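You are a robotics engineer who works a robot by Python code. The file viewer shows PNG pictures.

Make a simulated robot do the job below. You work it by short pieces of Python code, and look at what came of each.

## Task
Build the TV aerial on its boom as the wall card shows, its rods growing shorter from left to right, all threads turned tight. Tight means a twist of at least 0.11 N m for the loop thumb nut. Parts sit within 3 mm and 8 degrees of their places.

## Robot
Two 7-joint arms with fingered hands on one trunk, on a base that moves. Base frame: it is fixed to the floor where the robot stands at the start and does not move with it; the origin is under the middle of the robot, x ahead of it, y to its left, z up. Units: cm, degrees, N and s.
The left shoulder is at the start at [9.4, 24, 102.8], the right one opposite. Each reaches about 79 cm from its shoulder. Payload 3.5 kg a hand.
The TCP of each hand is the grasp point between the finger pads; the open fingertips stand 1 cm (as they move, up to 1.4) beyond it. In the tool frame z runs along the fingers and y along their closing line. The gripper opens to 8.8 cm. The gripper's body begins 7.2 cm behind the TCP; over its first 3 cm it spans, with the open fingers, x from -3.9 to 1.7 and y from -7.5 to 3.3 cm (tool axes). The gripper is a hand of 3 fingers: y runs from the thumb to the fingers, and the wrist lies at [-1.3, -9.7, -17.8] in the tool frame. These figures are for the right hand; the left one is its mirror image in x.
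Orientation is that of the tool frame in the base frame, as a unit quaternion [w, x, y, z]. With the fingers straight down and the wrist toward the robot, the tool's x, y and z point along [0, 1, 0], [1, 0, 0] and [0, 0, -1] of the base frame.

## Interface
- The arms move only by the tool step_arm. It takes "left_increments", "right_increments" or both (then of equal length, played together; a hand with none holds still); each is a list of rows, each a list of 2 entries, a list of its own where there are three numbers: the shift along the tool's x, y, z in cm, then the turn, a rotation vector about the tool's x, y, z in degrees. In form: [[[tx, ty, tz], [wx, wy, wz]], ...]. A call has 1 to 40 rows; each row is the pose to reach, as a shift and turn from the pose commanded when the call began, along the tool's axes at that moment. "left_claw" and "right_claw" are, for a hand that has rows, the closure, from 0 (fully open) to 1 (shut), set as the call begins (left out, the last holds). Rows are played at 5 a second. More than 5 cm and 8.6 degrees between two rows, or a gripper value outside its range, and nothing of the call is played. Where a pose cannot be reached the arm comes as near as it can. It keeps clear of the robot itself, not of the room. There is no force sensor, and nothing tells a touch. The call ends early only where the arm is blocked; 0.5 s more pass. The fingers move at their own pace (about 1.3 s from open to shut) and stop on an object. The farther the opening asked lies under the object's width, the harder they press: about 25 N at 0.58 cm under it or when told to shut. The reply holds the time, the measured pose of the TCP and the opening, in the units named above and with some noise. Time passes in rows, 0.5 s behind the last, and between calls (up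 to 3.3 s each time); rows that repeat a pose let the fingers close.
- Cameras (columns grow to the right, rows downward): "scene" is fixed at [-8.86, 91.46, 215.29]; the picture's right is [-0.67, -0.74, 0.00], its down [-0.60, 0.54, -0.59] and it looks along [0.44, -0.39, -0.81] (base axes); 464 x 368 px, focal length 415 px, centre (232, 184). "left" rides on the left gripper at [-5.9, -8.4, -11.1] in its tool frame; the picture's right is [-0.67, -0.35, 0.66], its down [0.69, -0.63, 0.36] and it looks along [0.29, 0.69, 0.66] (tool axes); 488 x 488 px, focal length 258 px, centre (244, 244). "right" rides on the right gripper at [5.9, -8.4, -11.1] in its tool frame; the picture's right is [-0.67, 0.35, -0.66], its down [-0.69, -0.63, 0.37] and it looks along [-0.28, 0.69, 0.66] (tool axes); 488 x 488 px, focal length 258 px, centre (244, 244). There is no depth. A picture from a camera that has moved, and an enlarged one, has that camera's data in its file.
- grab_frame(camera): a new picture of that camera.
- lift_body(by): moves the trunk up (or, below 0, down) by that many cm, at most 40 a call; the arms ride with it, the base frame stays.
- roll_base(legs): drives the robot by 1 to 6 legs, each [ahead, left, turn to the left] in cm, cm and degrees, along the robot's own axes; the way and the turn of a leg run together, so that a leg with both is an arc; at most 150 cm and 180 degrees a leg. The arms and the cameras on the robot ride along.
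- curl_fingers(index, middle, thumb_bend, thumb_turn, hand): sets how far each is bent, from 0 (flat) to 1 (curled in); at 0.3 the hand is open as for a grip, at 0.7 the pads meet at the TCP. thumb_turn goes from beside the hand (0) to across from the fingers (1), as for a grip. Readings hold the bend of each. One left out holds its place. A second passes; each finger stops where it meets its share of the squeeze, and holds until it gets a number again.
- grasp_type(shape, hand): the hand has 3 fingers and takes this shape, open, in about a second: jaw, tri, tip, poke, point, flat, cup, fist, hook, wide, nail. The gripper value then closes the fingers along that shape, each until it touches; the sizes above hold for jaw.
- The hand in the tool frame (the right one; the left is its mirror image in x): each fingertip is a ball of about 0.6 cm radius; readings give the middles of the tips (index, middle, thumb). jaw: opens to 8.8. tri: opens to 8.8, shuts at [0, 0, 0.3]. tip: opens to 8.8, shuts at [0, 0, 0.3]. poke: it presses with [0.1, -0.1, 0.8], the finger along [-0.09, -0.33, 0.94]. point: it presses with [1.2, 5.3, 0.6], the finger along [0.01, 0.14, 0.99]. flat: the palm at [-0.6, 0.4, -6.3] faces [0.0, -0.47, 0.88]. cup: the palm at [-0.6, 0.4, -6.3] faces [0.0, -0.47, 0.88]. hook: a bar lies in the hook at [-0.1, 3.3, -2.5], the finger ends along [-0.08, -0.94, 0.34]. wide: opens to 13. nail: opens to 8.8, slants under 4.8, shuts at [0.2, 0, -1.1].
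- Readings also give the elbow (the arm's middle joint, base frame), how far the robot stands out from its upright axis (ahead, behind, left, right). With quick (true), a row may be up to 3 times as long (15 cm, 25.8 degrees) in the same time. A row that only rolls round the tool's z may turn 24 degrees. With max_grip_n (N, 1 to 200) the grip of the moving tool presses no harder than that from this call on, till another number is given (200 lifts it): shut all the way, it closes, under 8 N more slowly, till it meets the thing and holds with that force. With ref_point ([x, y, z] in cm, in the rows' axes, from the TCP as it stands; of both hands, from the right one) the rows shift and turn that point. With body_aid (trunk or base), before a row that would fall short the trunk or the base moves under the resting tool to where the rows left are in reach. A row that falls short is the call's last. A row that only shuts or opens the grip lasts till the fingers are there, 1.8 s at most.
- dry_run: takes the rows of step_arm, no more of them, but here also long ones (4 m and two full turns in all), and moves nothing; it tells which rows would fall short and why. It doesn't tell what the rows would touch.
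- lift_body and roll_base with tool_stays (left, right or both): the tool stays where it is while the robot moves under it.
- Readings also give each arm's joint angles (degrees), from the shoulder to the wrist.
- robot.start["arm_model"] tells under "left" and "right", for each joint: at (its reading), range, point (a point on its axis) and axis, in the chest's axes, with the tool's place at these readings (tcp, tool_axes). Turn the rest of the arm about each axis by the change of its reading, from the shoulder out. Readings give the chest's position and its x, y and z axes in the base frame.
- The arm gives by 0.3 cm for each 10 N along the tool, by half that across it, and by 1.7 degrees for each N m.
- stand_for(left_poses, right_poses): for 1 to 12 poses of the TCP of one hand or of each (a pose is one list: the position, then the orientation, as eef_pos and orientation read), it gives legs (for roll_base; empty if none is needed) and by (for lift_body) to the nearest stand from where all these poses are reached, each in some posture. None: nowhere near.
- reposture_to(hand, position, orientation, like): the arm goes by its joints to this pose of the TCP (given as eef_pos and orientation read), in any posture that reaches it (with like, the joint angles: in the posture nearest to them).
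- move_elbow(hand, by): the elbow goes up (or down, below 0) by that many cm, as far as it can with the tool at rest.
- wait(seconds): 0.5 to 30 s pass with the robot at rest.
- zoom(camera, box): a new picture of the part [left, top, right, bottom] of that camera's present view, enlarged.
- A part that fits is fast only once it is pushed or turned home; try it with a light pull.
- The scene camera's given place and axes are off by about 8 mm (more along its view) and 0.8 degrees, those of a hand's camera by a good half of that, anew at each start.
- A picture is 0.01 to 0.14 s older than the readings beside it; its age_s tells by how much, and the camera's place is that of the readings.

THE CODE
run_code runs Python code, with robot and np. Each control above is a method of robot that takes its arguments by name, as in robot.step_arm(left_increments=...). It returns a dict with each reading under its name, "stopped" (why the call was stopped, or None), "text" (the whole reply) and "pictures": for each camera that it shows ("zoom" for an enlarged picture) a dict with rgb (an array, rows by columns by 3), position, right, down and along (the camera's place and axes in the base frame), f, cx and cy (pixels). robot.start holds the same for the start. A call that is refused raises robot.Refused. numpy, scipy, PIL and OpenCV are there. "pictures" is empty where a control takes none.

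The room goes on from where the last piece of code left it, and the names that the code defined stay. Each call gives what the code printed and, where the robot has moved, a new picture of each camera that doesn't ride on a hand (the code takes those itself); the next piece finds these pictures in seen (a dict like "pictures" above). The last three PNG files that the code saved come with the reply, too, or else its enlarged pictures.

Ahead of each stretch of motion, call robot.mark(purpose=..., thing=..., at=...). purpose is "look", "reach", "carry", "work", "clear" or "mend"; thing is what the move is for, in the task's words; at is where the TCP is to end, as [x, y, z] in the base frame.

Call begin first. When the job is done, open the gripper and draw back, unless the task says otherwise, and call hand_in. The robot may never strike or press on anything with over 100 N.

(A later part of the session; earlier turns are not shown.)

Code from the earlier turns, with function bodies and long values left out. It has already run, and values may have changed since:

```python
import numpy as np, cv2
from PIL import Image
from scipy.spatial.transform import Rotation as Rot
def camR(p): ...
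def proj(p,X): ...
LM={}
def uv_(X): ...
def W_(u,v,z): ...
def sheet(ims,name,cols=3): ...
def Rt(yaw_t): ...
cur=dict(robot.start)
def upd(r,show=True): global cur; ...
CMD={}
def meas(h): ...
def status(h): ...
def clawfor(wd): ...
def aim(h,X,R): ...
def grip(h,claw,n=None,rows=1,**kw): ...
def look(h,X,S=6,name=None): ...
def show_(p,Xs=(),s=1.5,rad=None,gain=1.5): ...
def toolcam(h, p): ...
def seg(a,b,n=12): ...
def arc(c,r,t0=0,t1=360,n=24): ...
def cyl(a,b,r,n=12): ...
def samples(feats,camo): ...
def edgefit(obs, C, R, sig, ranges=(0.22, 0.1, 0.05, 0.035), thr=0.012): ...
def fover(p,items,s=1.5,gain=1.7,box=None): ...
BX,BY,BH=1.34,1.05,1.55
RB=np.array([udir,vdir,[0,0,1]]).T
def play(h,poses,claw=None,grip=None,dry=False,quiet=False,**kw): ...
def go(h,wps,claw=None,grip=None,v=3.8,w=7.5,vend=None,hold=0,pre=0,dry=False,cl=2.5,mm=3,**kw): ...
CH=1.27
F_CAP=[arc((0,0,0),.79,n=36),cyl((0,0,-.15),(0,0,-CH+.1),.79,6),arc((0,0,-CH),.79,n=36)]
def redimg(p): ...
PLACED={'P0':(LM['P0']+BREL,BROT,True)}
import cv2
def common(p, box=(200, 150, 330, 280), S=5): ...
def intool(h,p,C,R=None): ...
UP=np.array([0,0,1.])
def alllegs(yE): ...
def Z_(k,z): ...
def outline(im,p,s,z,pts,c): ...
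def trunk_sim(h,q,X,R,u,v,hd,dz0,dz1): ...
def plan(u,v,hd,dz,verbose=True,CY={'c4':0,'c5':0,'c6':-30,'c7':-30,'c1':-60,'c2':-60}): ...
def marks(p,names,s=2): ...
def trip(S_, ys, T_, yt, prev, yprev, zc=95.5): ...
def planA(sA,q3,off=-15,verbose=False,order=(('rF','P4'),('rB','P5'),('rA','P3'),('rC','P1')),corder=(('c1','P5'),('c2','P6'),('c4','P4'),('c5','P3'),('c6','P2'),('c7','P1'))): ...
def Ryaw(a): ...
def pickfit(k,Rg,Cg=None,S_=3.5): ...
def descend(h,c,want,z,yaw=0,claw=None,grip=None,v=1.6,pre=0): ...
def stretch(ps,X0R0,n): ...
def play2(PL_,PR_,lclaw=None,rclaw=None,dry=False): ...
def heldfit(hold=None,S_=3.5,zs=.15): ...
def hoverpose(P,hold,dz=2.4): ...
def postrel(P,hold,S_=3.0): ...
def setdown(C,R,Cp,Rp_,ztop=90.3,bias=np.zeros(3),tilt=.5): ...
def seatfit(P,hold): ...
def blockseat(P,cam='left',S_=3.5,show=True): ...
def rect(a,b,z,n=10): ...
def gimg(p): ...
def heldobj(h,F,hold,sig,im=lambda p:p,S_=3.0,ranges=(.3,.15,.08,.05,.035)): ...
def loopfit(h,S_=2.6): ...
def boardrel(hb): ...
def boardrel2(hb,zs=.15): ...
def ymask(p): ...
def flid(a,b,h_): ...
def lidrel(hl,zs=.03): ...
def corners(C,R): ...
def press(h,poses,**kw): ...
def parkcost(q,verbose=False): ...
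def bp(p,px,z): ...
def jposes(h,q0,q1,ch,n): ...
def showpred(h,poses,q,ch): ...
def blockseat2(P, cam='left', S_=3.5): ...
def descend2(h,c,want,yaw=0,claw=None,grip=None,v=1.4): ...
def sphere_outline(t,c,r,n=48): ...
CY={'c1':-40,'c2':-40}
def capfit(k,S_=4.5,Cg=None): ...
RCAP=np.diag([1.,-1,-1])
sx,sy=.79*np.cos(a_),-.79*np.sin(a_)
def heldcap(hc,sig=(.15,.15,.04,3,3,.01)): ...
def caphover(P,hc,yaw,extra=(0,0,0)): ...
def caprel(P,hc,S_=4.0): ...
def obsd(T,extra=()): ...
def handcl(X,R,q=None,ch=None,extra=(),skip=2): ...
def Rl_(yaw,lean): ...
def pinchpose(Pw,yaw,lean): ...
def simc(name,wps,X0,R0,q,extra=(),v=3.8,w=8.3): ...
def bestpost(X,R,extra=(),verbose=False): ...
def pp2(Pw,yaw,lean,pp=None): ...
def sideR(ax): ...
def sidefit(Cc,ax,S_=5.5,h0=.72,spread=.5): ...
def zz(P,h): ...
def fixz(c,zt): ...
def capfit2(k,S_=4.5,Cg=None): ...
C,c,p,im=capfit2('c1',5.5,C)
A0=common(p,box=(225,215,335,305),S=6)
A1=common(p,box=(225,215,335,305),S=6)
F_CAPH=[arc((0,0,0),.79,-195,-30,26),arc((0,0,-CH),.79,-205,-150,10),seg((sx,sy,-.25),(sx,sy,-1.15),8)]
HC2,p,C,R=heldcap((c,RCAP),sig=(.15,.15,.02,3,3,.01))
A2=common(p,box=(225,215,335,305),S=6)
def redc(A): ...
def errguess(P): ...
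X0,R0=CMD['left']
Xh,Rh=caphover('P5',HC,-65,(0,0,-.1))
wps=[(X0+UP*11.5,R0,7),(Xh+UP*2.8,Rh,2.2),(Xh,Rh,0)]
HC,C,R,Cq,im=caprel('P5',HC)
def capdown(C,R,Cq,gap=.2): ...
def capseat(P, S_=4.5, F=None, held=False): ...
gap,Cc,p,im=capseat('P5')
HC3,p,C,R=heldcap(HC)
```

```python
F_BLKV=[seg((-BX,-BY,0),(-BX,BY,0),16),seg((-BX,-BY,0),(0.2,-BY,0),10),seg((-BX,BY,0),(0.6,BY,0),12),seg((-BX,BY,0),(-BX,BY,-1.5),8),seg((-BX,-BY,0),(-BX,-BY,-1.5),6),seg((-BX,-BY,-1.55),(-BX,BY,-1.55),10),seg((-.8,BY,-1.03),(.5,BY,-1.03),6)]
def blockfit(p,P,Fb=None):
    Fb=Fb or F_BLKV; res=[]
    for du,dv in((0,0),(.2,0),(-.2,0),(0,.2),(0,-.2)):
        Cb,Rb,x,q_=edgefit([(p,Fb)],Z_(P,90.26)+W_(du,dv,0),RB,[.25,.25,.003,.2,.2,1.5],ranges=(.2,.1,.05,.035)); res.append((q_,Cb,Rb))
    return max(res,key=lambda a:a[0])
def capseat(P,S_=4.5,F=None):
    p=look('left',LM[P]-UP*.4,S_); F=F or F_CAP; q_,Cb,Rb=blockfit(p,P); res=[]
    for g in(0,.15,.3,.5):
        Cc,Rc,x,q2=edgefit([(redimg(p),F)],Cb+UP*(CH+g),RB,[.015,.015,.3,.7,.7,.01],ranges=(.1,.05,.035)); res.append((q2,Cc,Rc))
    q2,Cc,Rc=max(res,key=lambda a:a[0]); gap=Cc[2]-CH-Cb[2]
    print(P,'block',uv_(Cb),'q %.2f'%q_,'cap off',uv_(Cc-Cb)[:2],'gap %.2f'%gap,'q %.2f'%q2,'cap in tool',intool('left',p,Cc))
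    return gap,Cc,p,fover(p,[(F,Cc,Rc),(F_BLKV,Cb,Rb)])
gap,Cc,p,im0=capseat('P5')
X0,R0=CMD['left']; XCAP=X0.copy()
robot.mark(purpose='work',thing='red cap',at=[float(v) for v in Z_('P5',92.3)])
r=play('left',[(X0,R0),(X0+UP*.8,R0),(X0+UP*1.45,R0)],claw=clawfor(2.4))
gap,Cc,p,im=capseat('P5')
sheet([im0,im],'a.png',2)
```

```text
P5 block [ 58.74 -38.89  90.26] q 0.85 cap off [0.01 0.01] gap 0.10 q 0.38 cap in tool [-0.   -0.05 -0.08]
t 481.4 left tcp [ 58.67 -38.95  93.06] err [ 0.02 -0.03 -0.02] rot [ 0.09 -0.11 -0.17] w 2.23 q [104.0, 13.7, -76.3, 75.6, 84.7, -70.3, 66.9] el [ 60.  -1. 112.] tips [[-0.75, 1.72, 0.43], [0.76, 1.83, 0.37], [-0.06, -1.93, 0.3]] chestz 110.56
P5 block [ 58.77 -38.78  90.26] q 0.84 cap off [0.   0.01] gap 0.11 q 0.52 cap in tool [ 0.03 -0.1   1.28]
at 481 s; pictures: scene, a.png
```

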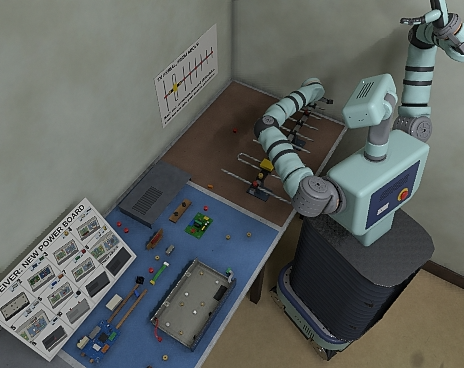

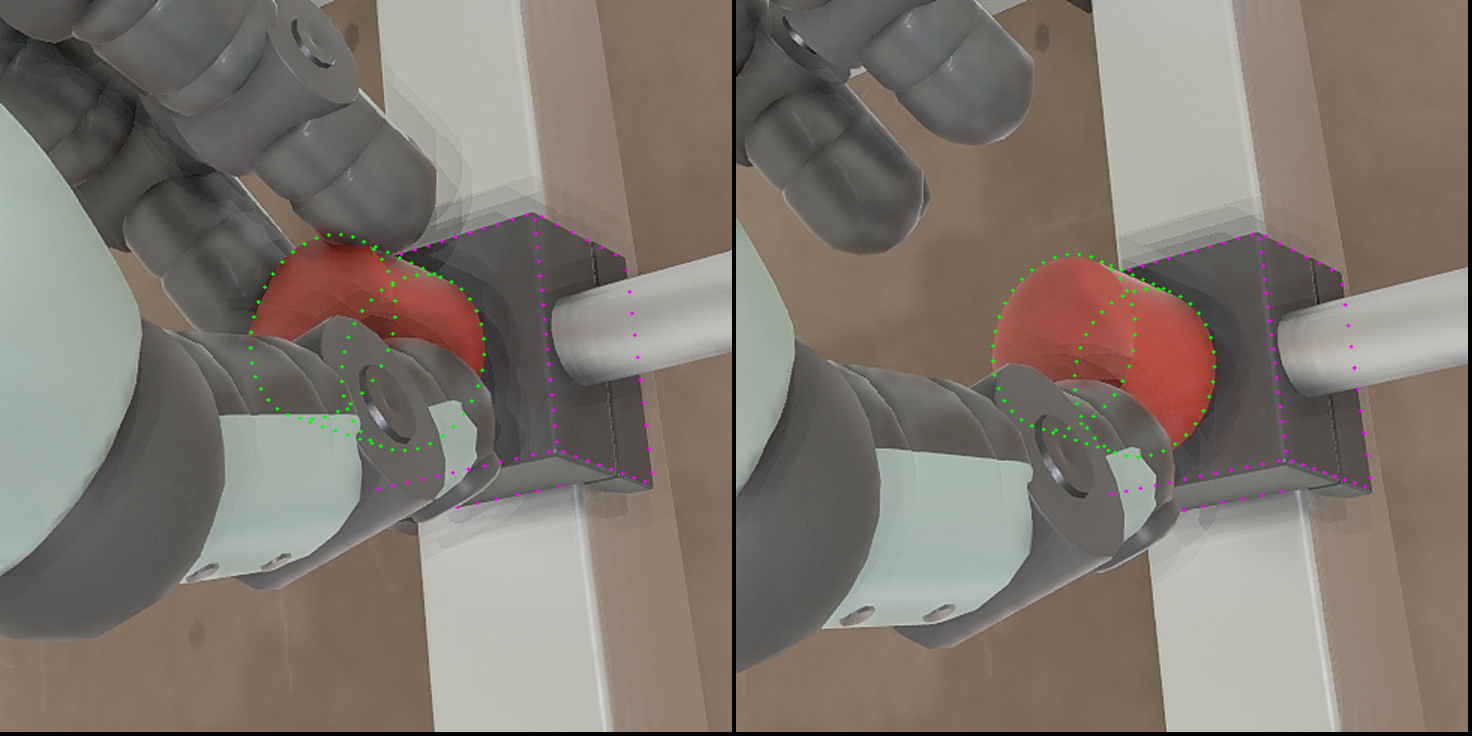

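```python
r=grip('left',1.0,10)
p=look('left',meas('left')[0]-UP*.6,4.5); t_=toolcam('left',p); im=show_(p,s=1.5,gain=1.7)
for c_ in cur['left_fingertips']:
    for q in proj(t_,sphere_outline(t_,np.array(c_),.6))*1.5-.5: cv2.circle(im,(int(q[0]*16),int(q[1]*16)),16,(255,0,255),-1,cv2.LINE_AA,4)
Image.fromarray(im).save('a.png')
```

```text
t 482.7 left tcp [ 58.68 -38.96  93.05] err [ 0.03 -0.03 -0.03] rot [-0.02 -0.15 -0.17] w 0.0 q [104.0, 13.7, -76.3, 75.6, 84.7, -70.3, 67.0] el [ 60.  -1. 112.] tips [[-0.66, 0.28, 0.34], [0.67, 0.16, 0.27], [-0.04, -0.1, 0.28]] chestz 110.55
at 483 s; pictures: scene, a.png
```

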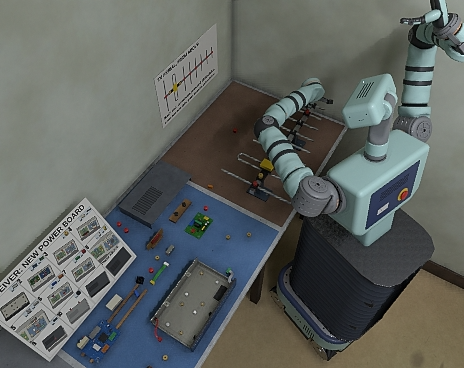

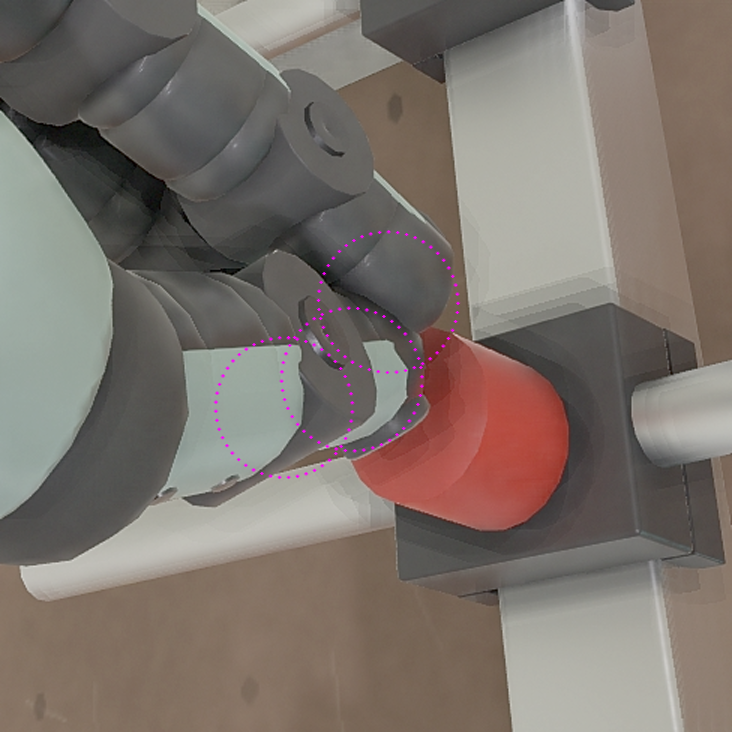

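```python
X0,R0=CMD['left']; XUP=X0.copy()
F_CAPB=[arc((0,0,-CH),.79,n=36),cyl((0,0,-.15),(0,0,-1.17),.79,6),arc((0,0,0),.79,n=36)]
gap,Cc,p,im0=capseat('P5')
r=press('left',[(X0-UP*z,R0) for z in(.5,1.0,1.37)])
gap,Cc,p,im=capseat('P5')
sheet([im0,im],'a.png',2)
```

```text
P5 block [ 58.77 -38.74  90.26] q 0.74 cap off [0.   0.01] gap 0.11 q 0.76 cap in tool [ 0.04 -0.14  1.26]
t 483.5 left tcp [ 58.53 -38.83  92.4 ] err [-0.12  0.1   0.69] rot [-0.23 -0.23 -0.06] w 0.0 q [103.1, 13.4, -76.7, 75.4, 83.5, -69.4, 66.9] el [ 60.  -1. 112.] tips [[-0.74, 0.36, 0.4], [0.83, 0.15, 0.19], [-0.02, -0.03, 0.32]] chestz 110.46
   chest [0.1911, -0.0157, 0.9814] []
P5 block [ 58.78 -38.8   90.26] q 0.74 cap off [0. 0.] gap -0.01 q 0.70 cap in tool [ 0.12 -0.02  0.78]
at 484 s; pictures: scene, a.png
```

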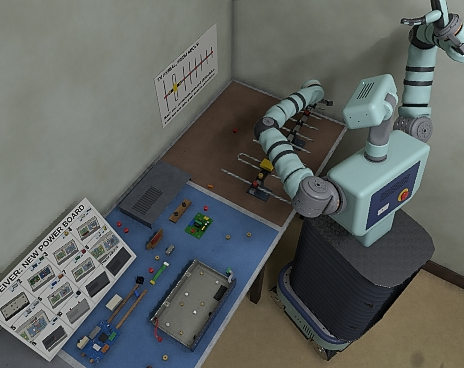

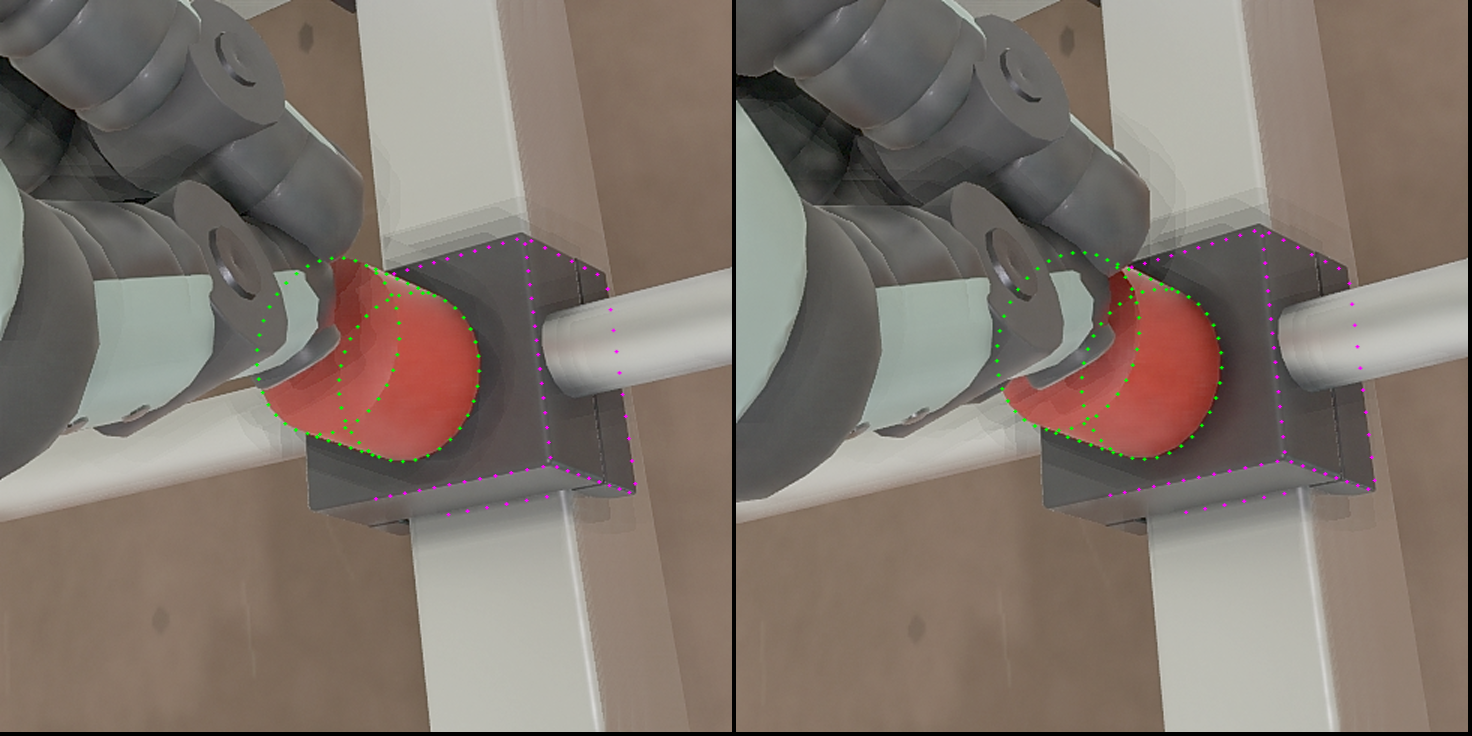

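```python
r=play('left',[(XUP-UP*.1,R0)])
r=play('left',[(XUP-UP*.1,R0),(XUP-UP*.9,R0),(XUP-UP*1.52,R0)],claw=clawfor(2.4),grip=4)
gap,Cc,p,im0=capseat('P5')
X1=CMD['left'][0]
r=play('left',[(X1,R0),(X1+UP*.25,R0),(X1+UP*.45,R0)],claw=1.0,grip=4)
print(cur['chest axes'][2])
gap,Cc,p,im=capseat('P5')
sheet([im0,im],'a.png',2)
```

```text
t 484.2 left tcp [ 58.6  -39.02  92.92] err [-0.04 -0.09 -0.06] rot [ 0.17 -0.32 -0.06] w 0.0 q [103.8, 13.8, -76.2, 75.9, 84.5, -70.4, 67.2] el [ 60.  -1. 112.] tips [[-0.74, 0.36, 0.4], [0.83, 0.15, 0.19], [-0.02, -0.03, 0.32]] chestz 110.54
t 486.0 left tcp [ 58.72 -38.91  91.63] err [0.08 0.02 0.07] rot [ 0.02 -0.25 -0.06] w 2.45 q [102.4, 13.3, -76.9, 75.7, 82.7, -69.3, 67.3] el [ 60.  -1. 112.] tips [[-0.67, 1.85, 0.3], [0.7, 1.84, 0.28], [-0.01, -1.84, 0.19]] chestz 110.55
P5 block [ 58.67 -38.71  90.26] q 0.78 cap off [0.01 0.02] gap 0.03 q 0.56 cap in tool [ 0.06 -0.04 -0.11]
t 487.7 left tcp [ 58.6  -38.85  92.16] err [-0.04  0.08  0.15] rot [ 0.02 -0.25 -0.06] w 0.36 q [102.9, 13.4, -76.6, 75.7, 83.3, -69.7, 67.2] el [ 60.  -1. 112.] tips [[-0.71, 0.39, 0.26], [0.71, 1.05, 0.28], [0.05, -0.94, 0.32]] chestz 110.62
[0.193, -0.0164, 0.9811]
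P5 block [ 58.76 -38.77  90.26] q 0.76 cap off [0. 0.] gap 0.02 q 0.33 cap in tool [0.1  0.01 0.52]
at 488 s; pictures: scene, a.png
```

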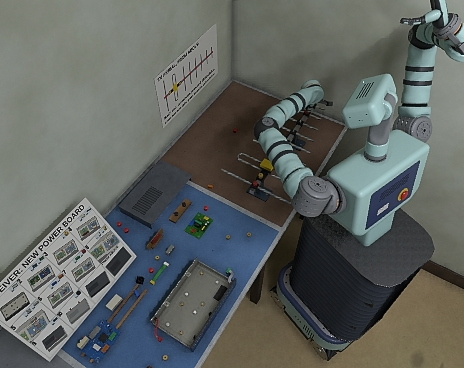

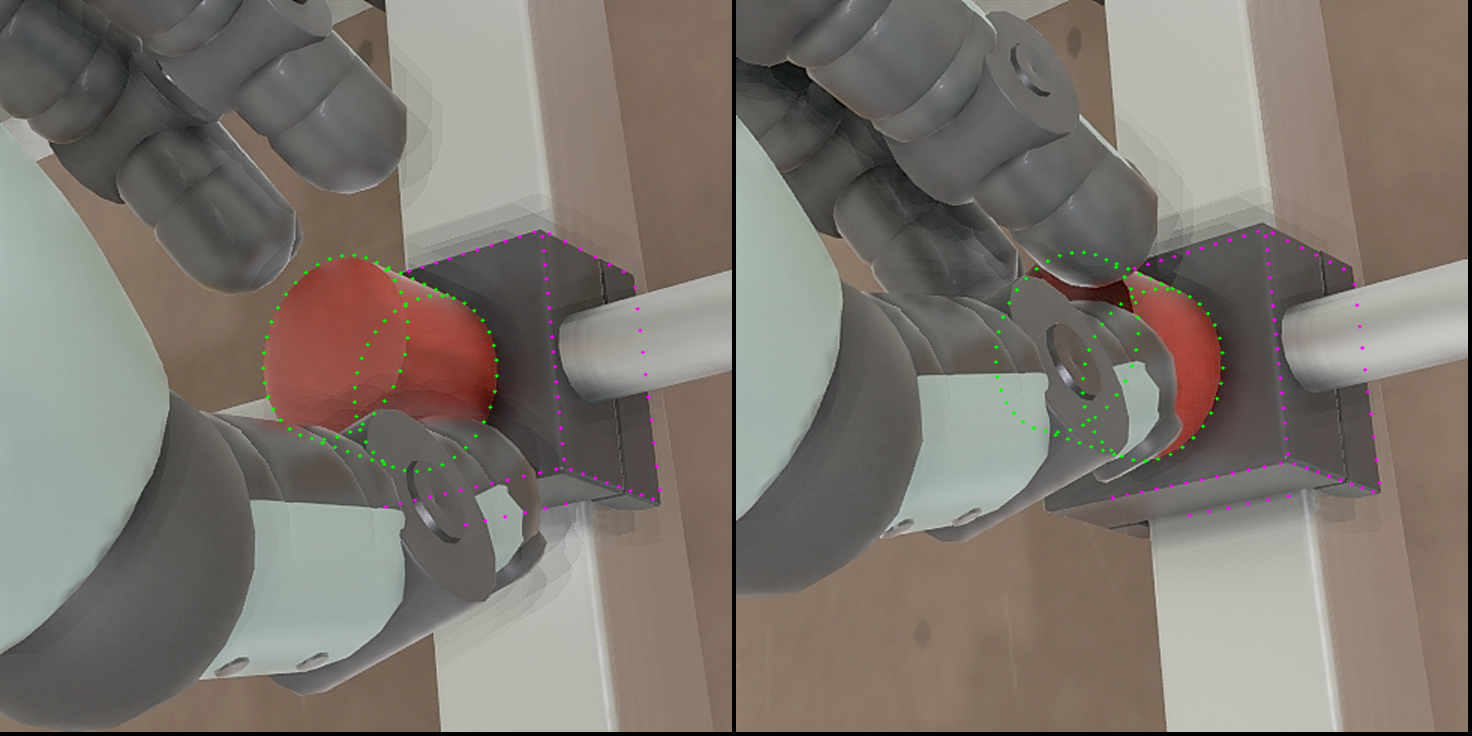

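```python
X1=XUP-UP*1.80
r=play('left',[(CMD['left'][0],R0),(X1+UP*.3,R0),(X1,R0)],claw=clawfor(2.4),grip=4)
print(cur['chest axes'][2])
r=play('left',[(X1,R0),(X1+UP*.2,R0),(X1+UP*.35,R0)],claw=1.0,grip=4)
print(cur['chest axes'][2])
gap,Cc,p,im=capseat('P5')
Image.fromarray(im).save('a.png')
```

```text
t 489.4 left tcp [ 58.66 -38.79  91.34] err [0.02 0.13 0.06] rot [ 0.17 -0.32 -0.06] w 2.4 q [102.1, 13.1, -77.1, 75.6, 82.2, -69.1, 67.3] el [ 60.  -1. 111.] tips [[-0.67, 1.71, 0.33], [0.7, 1.82, 0.26], [0.05, -1.91, 0.29]] chestz 110.61
[0.1935, -0.0166, 0.981]
t 490.9 left tcp [ 58.62 -38.92  91.51] err [-0.02  0.01 -0.12] rot [ 0.02 -0.25 -0.06] w 0.92 q [102.3, 13.3, -76.9, 75.8, 82.6, -69.4, 67.3] el [ 60.  -1. 112.] tips [[-0.81, 0.7, 0.31], [0.68, 1.22, 0.37], [-0.13, -1.23, 0.33]] chestz 110.61
[0.1934, -0.0168, 0.981]
P5 block [ 58.79 -38.89  90.26] q 0.84 cap off [0.01 0.02] gap 0.05 q 0.38 cap in tool [ 0.08  0.02 -0.05]
at 491 s; pictures: scene, a.png
```

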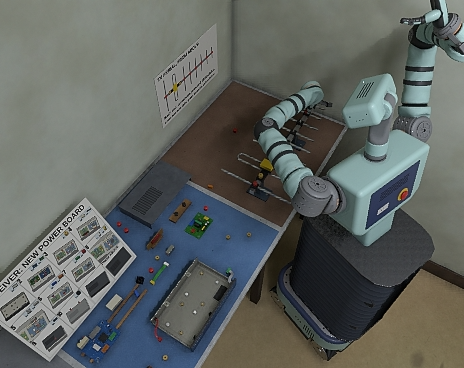

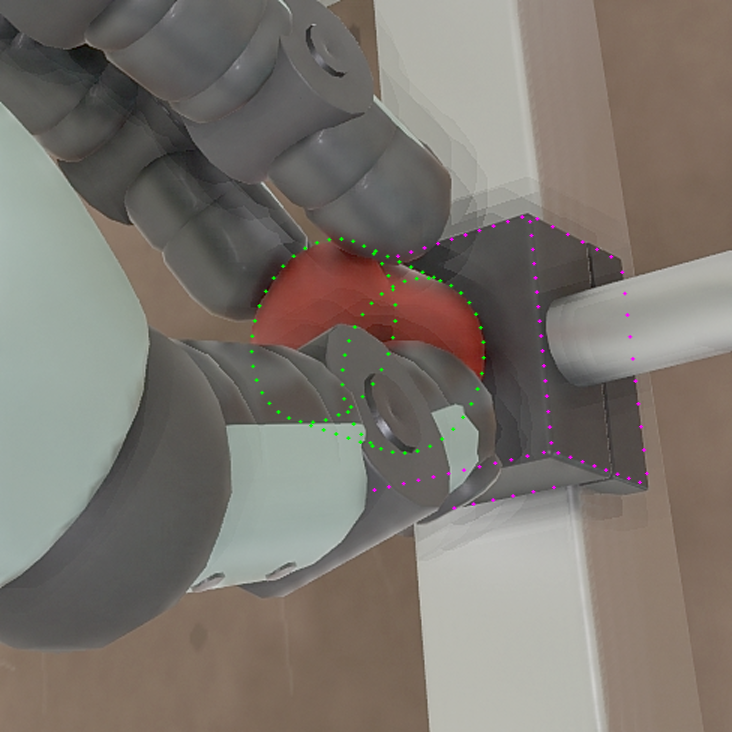

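```python
PLACED['P5']=PLACED['P5'][:2]+(True,)
X0,R0=CMD['left']; CY['c2']=-45
Xh,Rh=aim('left',Z_('c2',84.6)-Rt(CY['c2'])@np.array([0,.05,0]),Rt(CY['c2']))
wps=[(X0+UP*4.5,R0,2.5),(W_(80,-23.5,95),Rt(-50),7),(Xh+UP*3,Rh,2),(Xh,Rh,0)]
simc('reach',wps,X0,R0,np.array(cur['left_joint angles']),v=4.3,w=8)
robot.mark(purpose='reach',thing='red cap',at=[float(v) for v in Z_('c2',81.35)])
r=go('left',wps,v=4.3,w=8,claw=clawfor(2.9),grip=5,pre=1)
C,c,p,im=capfit2('c2')
Image.fromarray(im).save('a.png')
```

```text
reach    n11 q [86, 36, -74, 63, 82, -56, 45] m37 err0.0 dq5 |q6|min 56 clear 3.3 (sphere 5, row 0)
t 495.3 left tcp [ 84.35 -20.98  84.72] err [ 0.11 -0.04  0.07] rot [ 0.21 -0.16  0.02] w 2.82 q [87.4, 36.2, -74.7, 64.6, 82.2, -56.8, 46.2] el [ 65.  12. 107.] tips [[-0.68, 2.11, 0.4], [0.72, 2.11, 0.33], [0.01, -2.17, 0.24]] chestz 110.37
c2 [ 84.26 -21.21  81.55] q 0.88 in tool [-0.16  0.17  3.02]
   depth: picture 3.02 reading 3.17 command 3.05 size 2.95 -> in tool [-0.14  0.21  3.08]
at 495 s; pictures: scene, a.png
```

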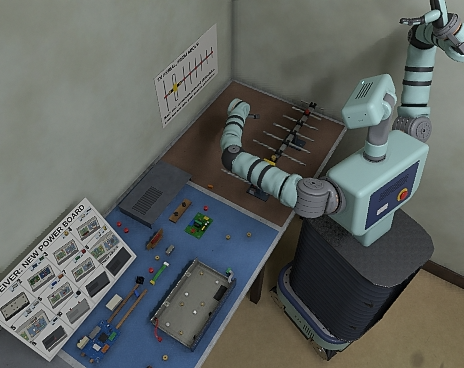

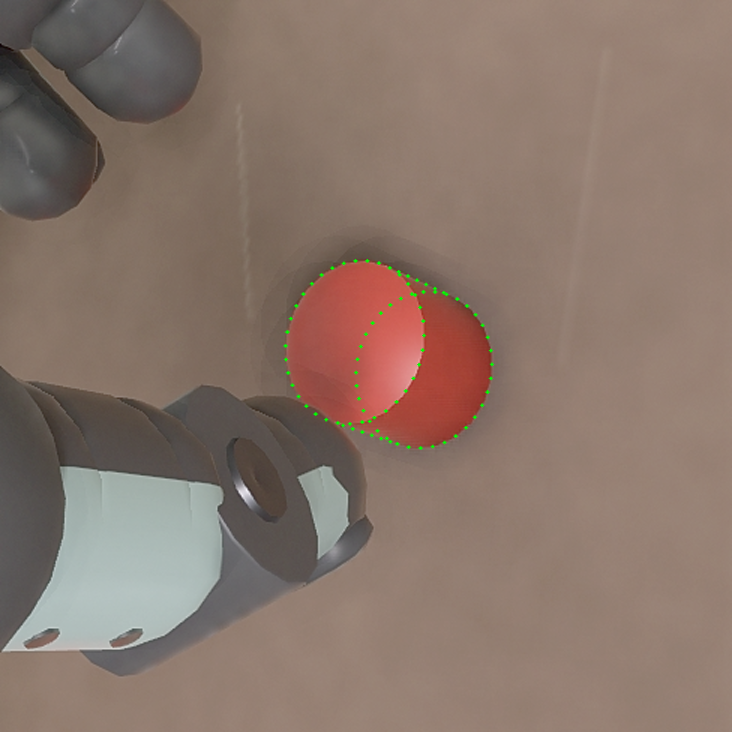

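```python
def capgrab(k,c,C):
    r=descend2('left',c,(0.0,-0.02,-0.2),0,v=1.3)
    C,c,p,im=capfit2(k,5.5,C)
    if abs(c[0])>.16 or abs(c[1])>.25 or not -.35<c[2]<-.08: return None,c,im,im
    r=grip('left',1.0,5)
    hc,p,C,R=heldcap((c,RCAP),sig=(.15,.15,.02,3,3,.01)); return hc,c,im,fover(p,[(F_CAPH,C,R)])
HC,c,im0,im1=capgrab('c2',c,C)
sheet([im0,im1],'a.png',2)
```

```text
t 496.4 left tcp [ 84.3  -21.31  81.19] err [-0.03 -0.12 -0.18] rot [ 0.21 -0.16  0.02] w 2.82 q [84.6, 33.3, -75.1, 60.8, 79.3, -53.2, 44.3] el [ 64.  11. 105.] tips [[-0.68, 2.11, 0.4], [0.72, 2.11, 0.33], [0.01, -2.17, 0.24]] chestz 110.37
c2 [ 84.31 -21.11  81.55] q 0.79 in tool [-0.05 -0.09 -0.35]
   depth: picture -0.35 reading -0.36 command -0.23 size -0.35 -> in tool [-0.03 -0.06 -0.31]
t 497.7 left tcp [ 84.32 -21.3   81.2 ] err [-0.01 -0.1  -0.17] rot [ 0.21 -0.16  0.02] w 0.79 q [84.7, 33.4, -75.1, 60.8, 79.3, -53.2, 44.3] el [ 64.  11. 105.] tips [[-0.75, 0.53, 0.38], [0.81, 1.08, 0.3], [-0.08, -1.23, 0.19]] chestz 110.37
held [ 0.13 -0.   -0.32] change [ 0.16 -0.06  0.    0.69 -0.25  0.  ] q 0.89 up axis [ 0.   -0.01  1.  ]
   tilt [ 0.7  0.3 -0. ]
at 498 s; pictures: scene, a.png
```

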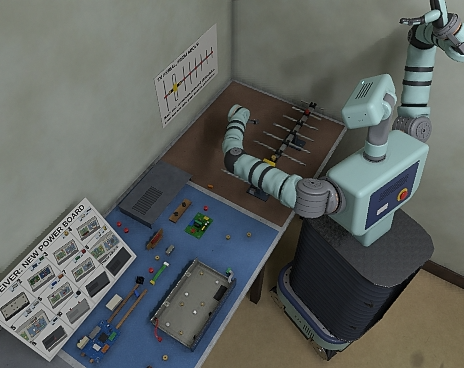

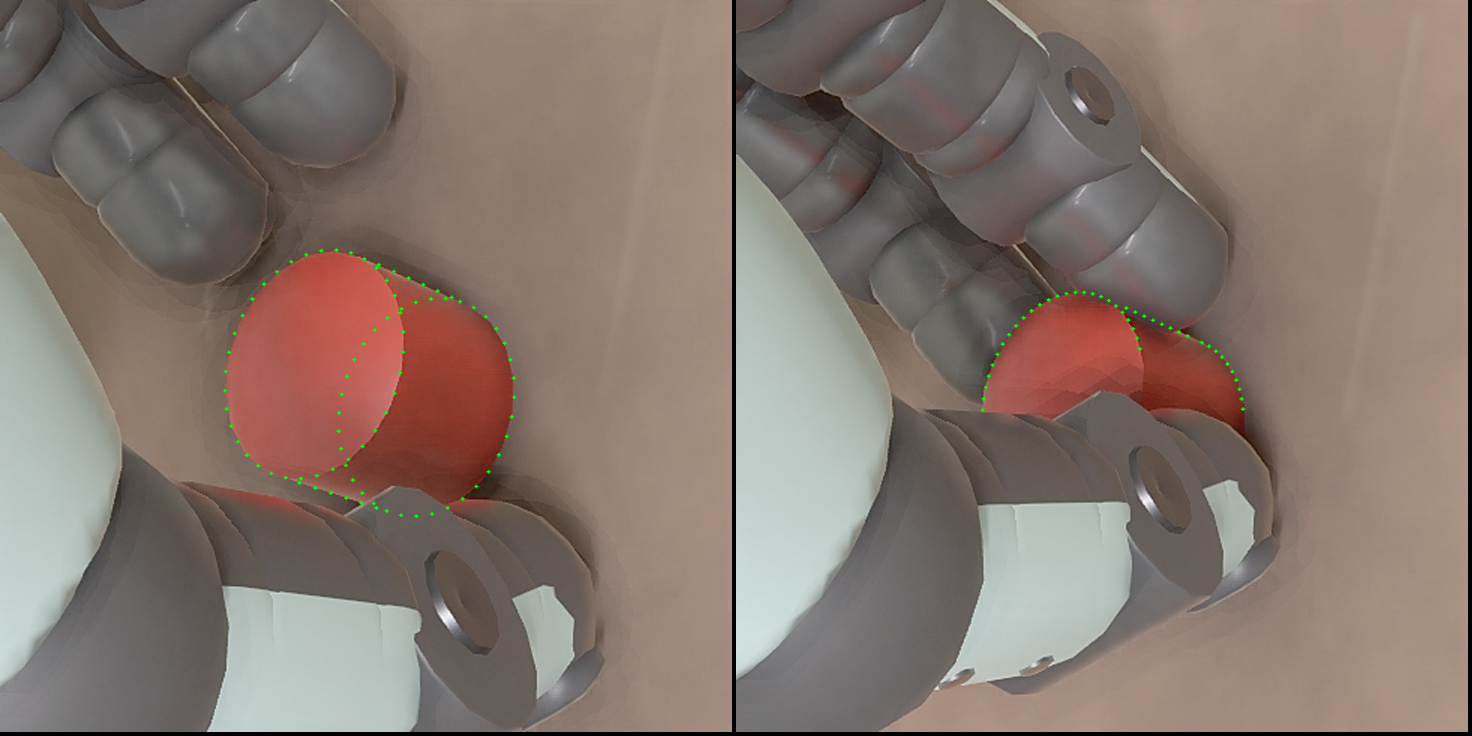

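```python
hc,p,C,R=heldcap((HC[0],RCAP),sig=(.15,.15,.02,3,3,.01))
Image.fromarray(fover(p,[(F_CAPH,C,R)])).save('a.png')
```

```text
held [ 0.13 -0.01 -0.32] change [ 0.    0.01  0.    0.36 -0.19  0.  ] q 0.89 up axis [-0.   -0.01  1.  ]
   tilt [ 0.4  0.2 -0. ]
at 498 s; pictures: a.png
```

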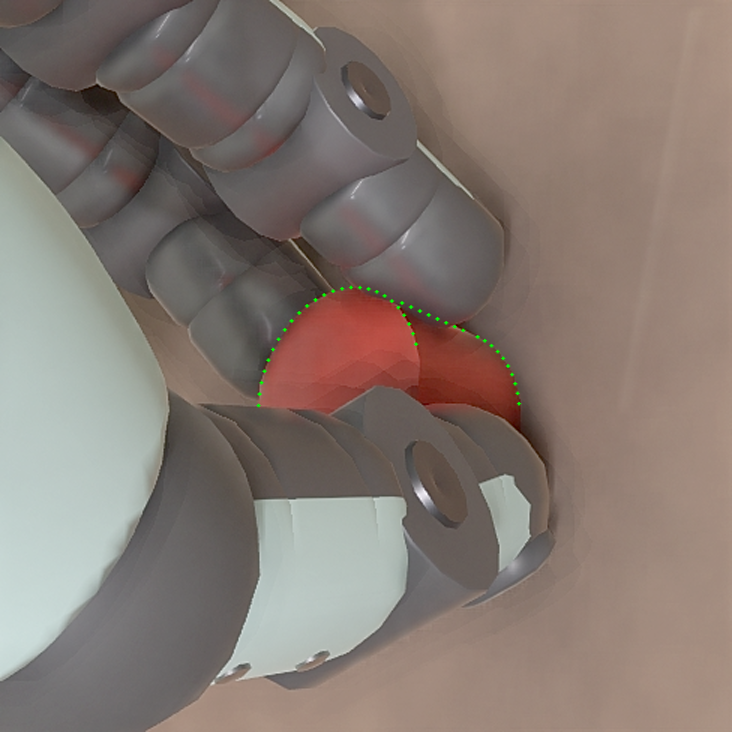

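```python
HC=hc
def caprel(P,hc,S_=4.0):
    hc,p,C,R=heldcap((hc[0],RCAP),sig=(.15,.15,.03,3,3,.01))
    p2=look('left',LM[P]-UP*.1,S_); G_=camR(p2)@camR(p).T; C=p2['position']+G_@(C-p['position']); R=G_@R
    Fp=[cyl((0,0,.05),(0,0,.4),.3,6)]; Fb=F_BLKV+[arc((0,0,0),.365,n=20)]
    q_,Cb,Rb=blockfit(p2,P,Fb+Fp)
    Cq,_,x2,q2=edgefit([(p2,Fp)],Cb,RB,[.05,.05,.003,.01,.01,.01],ranges=(.08,.05,.035))
    bot=C-R[:,2]*CH; print(P,'block',uv_(Cb),'q %.2f'%q_,'post-block',uv_(Cq-Cb),'cap bottom - tip',uv_(bot-(Cq+UP*.97)))
    return hc,C,R,Cq,fover(p2,[(F_CAPH,C,R),(Fb,Cb,Rb),(Fp,Cq,RB)])
X0,R0=CMD['left']; Xh,Rh=caphover('P6',HC,-72,(-.1,-.05,0))
wps=[(X0+UP*12.5,R0,7),(Xh+UP*2.8,Rh,2.2),(Xh,Rh,0)]
simc('carry',wps,X0,R0,np.array(cur['left_joint angles']),v=4,w=8)
robot.mark(purpose='carry',thing='red cap',at=[float(v) for v in Z_('P6',91.4)])
r=go('left',wps,v=4.0,w=8)
HC,C,R,Cq,im=caprel('P6',HC)
Image.fromarray(im).save('a.png')
```

```text
carry    n14 q [105, 0, -72, 50, 90, -65, 43] m23 err0.0 dq6 |q6|min 55 clear 2.1 (sphere 5, row 13)
t 501.6 left tcp [ 58.52 -44.91  92.73] err [ 0.03 -0.01 -0.05] rot [-0.01 -0.14  0.01] w 0.7 q [104.7, -0.1, -71.2, 50.6, 89.5, -65.3, 43.5] el [ 55.  -6. 111.] tips [[-0.76, 0.61, 0.27], [0.68, 1.12, 0.37], [0.0, -1.14, 0.18]] chestz 110.49
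held [ 0.21  0.07 -0.32] change [ 0.08 -0.08  0.01  1.49 -1.28  0.  ] q 0.89 up axis [-0.02 -0.03  1.  ]
   tilt [ 1.5  1.3 -0. ]
P6 block [ 58.78 -44.68  90.26] q 0.65 post-block [ 0.01  0.   -0.  ] cap bottom - tip [ 0.14 -0.18  0.56]
at 502 s; pictures: scene, a.png
```

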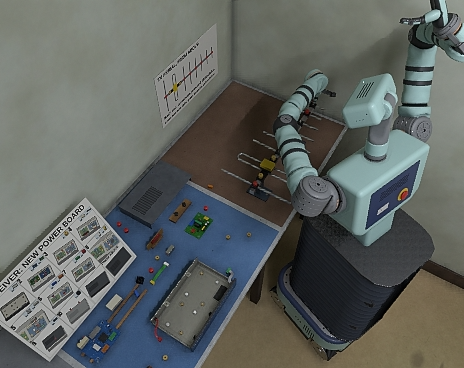

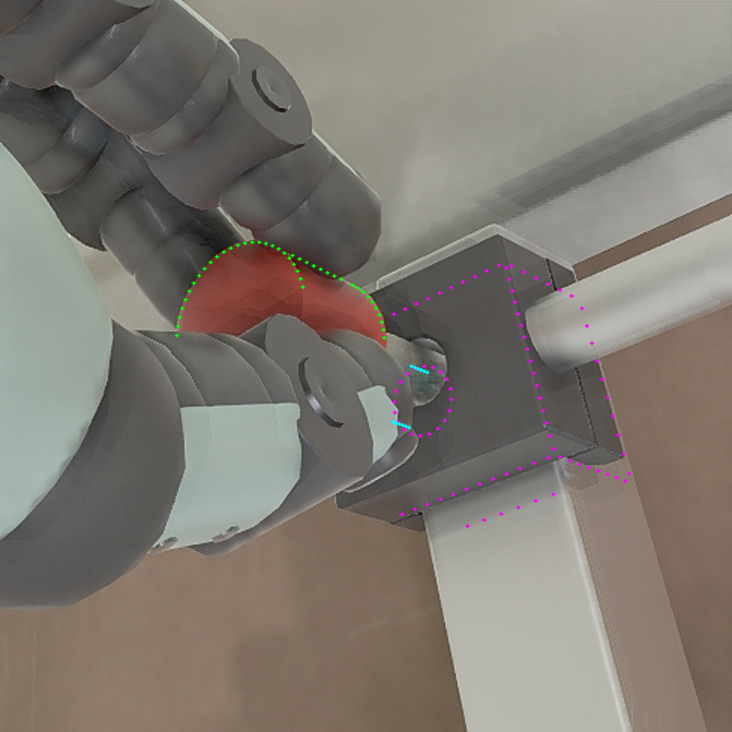

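```python
def blockfit(p,P,Fb=None):
    Fb=Fb or F_BLKV; res=[]
    for du,dv in((0,0),(.25,0),(-.25,0),(0,.2),(0,-.2),(0,.4),(0,-.4),(.2,-.3),(-.2,-.3),(.2,.3),(-.2,.3)):
        Cb,Rb,x,q_=edgefit([(p,Fb)],Z_(P,90.26)+W_(du,dv,0),RB,[.25,.25,.003,.2,.2,1.5],ranges=(.15,.08,.05,.035)); res.append((q_,Cb,Rb))
    res.sort(key=lambda a:-a[0]); alt=[a for a in res if np.linalg.norm(a[1]-res[0][1])>.12]
    if alt and alt[0][0]>res[0][0]-.06: print('   AMBIGUOUS',res[0][0],alt[0][0],uv_(alt[0][1]-res[0][1]))
    return res[0]
HC,C,R,Cq,im=caprel('P6',HC)
Image.fromarray(im).save('a.png')
e=uv_(C-R[:,2]*CH-Cq)
if uv_(Cq)[1]<-44.9 and abs(e[0])<.4 and abs(e[1])<.45:
    r=capdown(C,R,Cq,gap=.17); print(cur['chest axes'][2])
    gap,Cc,p,im1=capseat('P6'); sheet([im,im1],'a.png',2)
```

```text
held [ 0.21  0.06 -0.33] change [-0.    0.    0.    1.38 -1.24  0.  ] q 0.84 up axis [-0.02 -0.03  1.  ]
   tilt [ 1.4  1.2 -0. ]
   AMBIGUOUS 0.69 0.67 [-0.01 -0.32  0.  ]
P6 block [ 58.78 -44.68  90.26] q 0.69 post-block [ 0.01  0.   -0.  ] cap bottom - tip [ 0.14 -0.18  0.56]
at 502 s; pictures: a.png
```

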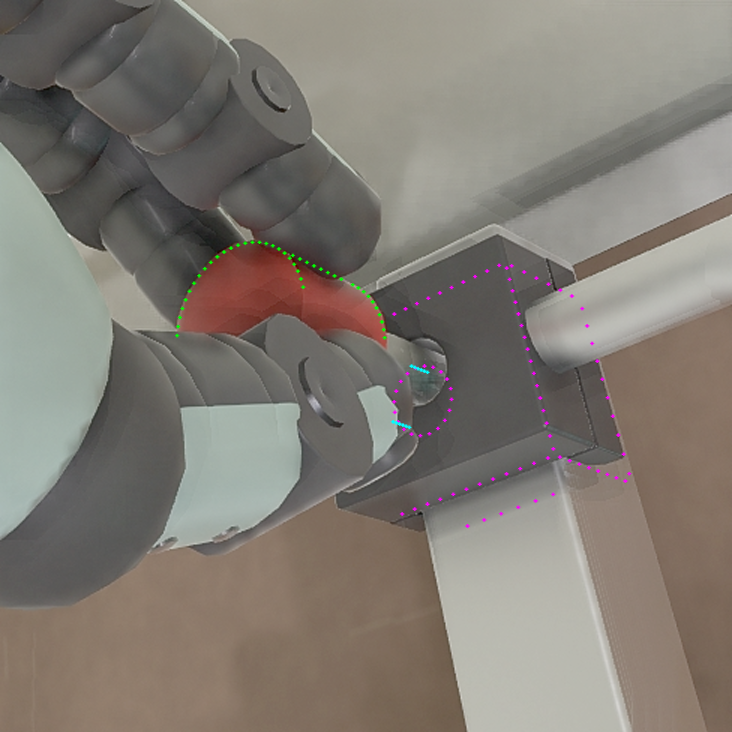

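```python
def edgescore(p,F,C,R):
    g=cv2.GaussianBlur(np.log(np.asarray(p['rgb']).astype(np.float32)+10),(0,0),1.1)
    P,T=samples(F,(p['position']-C)@R); Pw=P@R.T+C; uv=proj(p,Pw); t=proj(p,Pw+T@R.T*.01)-uv; t/=np.linalg.norm(t,axis=1,keepdims=True); nn=np.stack([-t[:,1],t[:,0]],1)
    d=np.arange(-3.5,3.6,1.); q=(uv[:,None]+d[None,:,None]*nn[:,None]-.5).astype(np.float32); pr=cv2.remap(g,q[...,0],q[...,1],cv2.INTER_LINEAR,borderMode=cv2.BORDER_REPLICATE)
    gr=np.linalg.norm(pr[:,2:]-pr[:,:-2],axis=2).max(1); return np.sqrt(np.minimum(gr,.35)).mean()
def blockfit(p,P,Fb=None):
    Fb=Fb or F_BLKV; res=[]
    for du,dv in((0,0),(.25,0),(-.25,0),(0,.2),(0,-.2),(0,.4),(0,-.4),(.2,-.3),(-.2,-.3),(.2,.3),(-.2,.3)):
        Cb,Rb,x,q_=edgefit([(p,Fb)],Z_(P,90.26)+W_(du,dv,0),RB,[.25,.25,.003,.2,.2,1.5],ranges=(.15,.08,.05,.035)); res.append((edgescore(p,Fb,Cb,Rb),Cb,Rb))
    res.sort(key=lambda a:-a[0]); alt=[a for a in res if np.linalg.norm(a[1]-res[0][1])>.12]
    if alt and alt[0][0]>res[0][0]*.92: print('   AMBIGUOUS',res[0][0],alt[0][0],uv_(alt[0][1]-res[0][1]))
    return res[0]
HC,C,R,Cq,im=caprel('P6',HC)
Image.fromarray(im).save('a.png')
```

```text
held [ 0.21  0.06 -0.33] change [-0.    0.    0.    1.07 -1.23  0.  ] q 0.82 up axis [-0.02 -0.02  1.  ]
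   tilt [ 1.1  1.2 -0. ]
P6 block [ 58.77 -45.    90.26] q 0.49 post-block [0.02 0.03 0.  ] cap bottom - tip [0.14 0.11 0.56]
at 502 s; pictures: a.png
```

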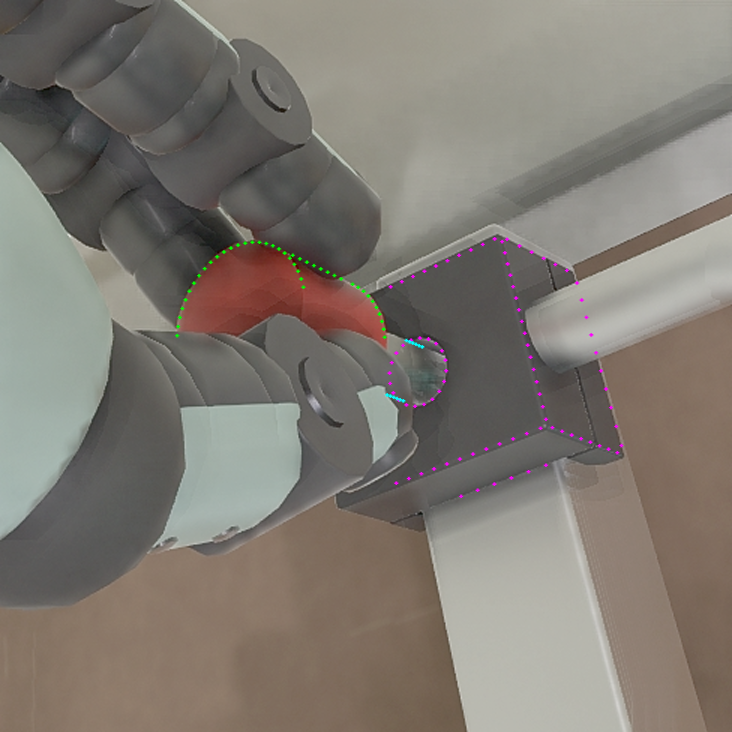

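```python
r=capdown(C,R,Cq,gap=.2); print(cur['chest axes'][2])
gap,Cc,p,im0=capseat('P6'); cc=intool('left',p,Cc)
def caprelease(P,cc):
    X0,R0=CMD['left']; d=R0@np.array([cc[0],cc[1]+.05,0]); up=1.3-cc[2]
    robot.mark(purpose='work',thing='red cap',at=[float(v) for v in Z_(P,92.4)])
    return play('left',[(X0,R0),(X0+d*.6+UP*up*.55,R0),(X0+d+UP*up,R0)],claw=clawfor(2.4))
if gap<.4:
    r=caprelease('P6',cc)
    gap,Cc,p,im=capseat('P6'); cc=intool('left',p,Cc); sheet([im0,im],'a.png',2)
else: Image.fromarray(im0).save('a.png')
```

```text
t 502.7 left tcp [ 58.29 -45.05  91.95] err [-0.06 -0.04  0.5 ] rot [-0.26 -0.1   0.11] w 0.72 q [103.7, -0.7, -71.6, 50.3, 88.3, -64.2, 43.4] el [ 55.  -6. 110.] tips [[-0.65, 0.5, 0.28], [0.75, 0.99, 0.29], [0.0, -1.14, 0.18]] chestz 110.43
[0.1915, -0.0164, 0.9814]
P6 block [ 58.71 -44.99  90.26] q 0.44 cap off [-0.01 -0.01] gap 0.74 q 0.31 cap in tool [ 0.31  0.13 -0.47]
at 503 s; pictures: scene, a.png
```

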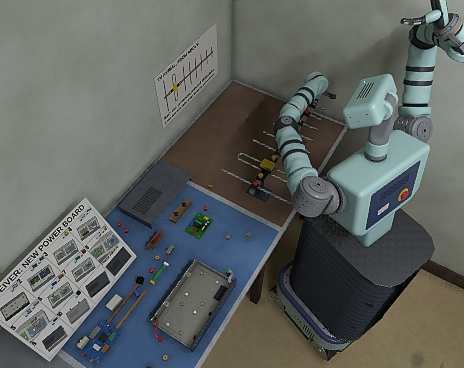

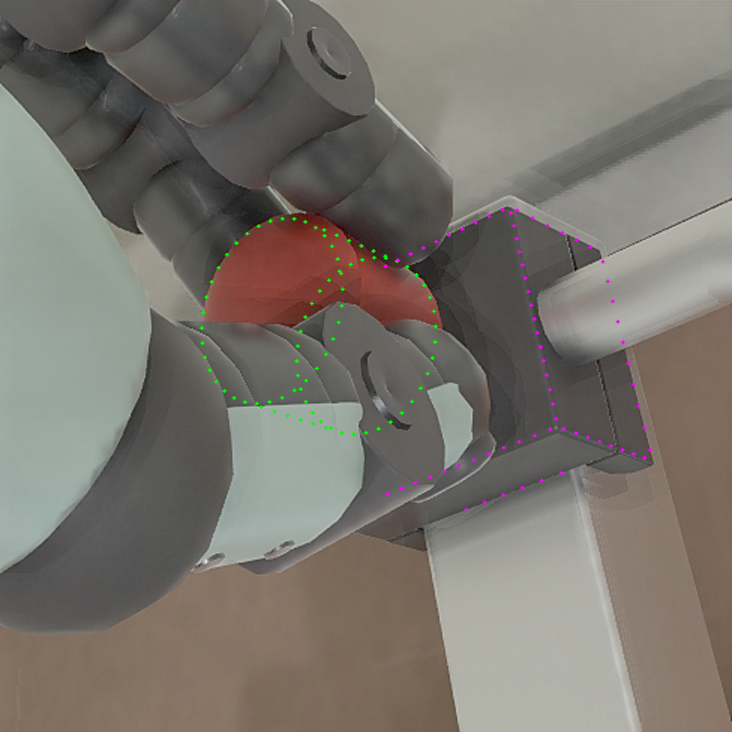

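```python
hc,p,C,R=heldobj('left',F_CAPH,(HC[0],RCAP),[.2,.2,.15,8,8,.01],im=redimg,S_=6.0,ranges=(.25,.15,.08,.05,.035)); print('tilt',np.degrees(Rot.from_matrix(hc[1]@RCAP.T).as_rotvec()).round(1))
p2=look('left',LM['P6']-UP*.1,4); G_=camR(p2)@camR(p).T; C2=p2['position']+G_@(C-p['position']); R2=G_@R
q_,Cb,Rb=blockfit(p2,'P6'); print('cap bottom - block hole',uv_(C2-R2[:,2]*CH-Cb),'top',uv_(C2-Cb))
sheet([fover(p,[(F_CAPH,C,R)],s=1.8),show_(p,s=1.8,gain=1.8)],'a.png',2)
```

```text
held [ 0.2   0.19 -0.44] change [-0.01 -0.13  0.11  3.21 -8.44 -0.  ] q 0.84 up axis [-0.13 -0.09  0.99]
tilt [3.2 8.4 0. ]
cap bottom - block hole [0.07 0.01 0.72] top [-0.1  -0.11  1.97]
at 503 s; pictures: a.png
```

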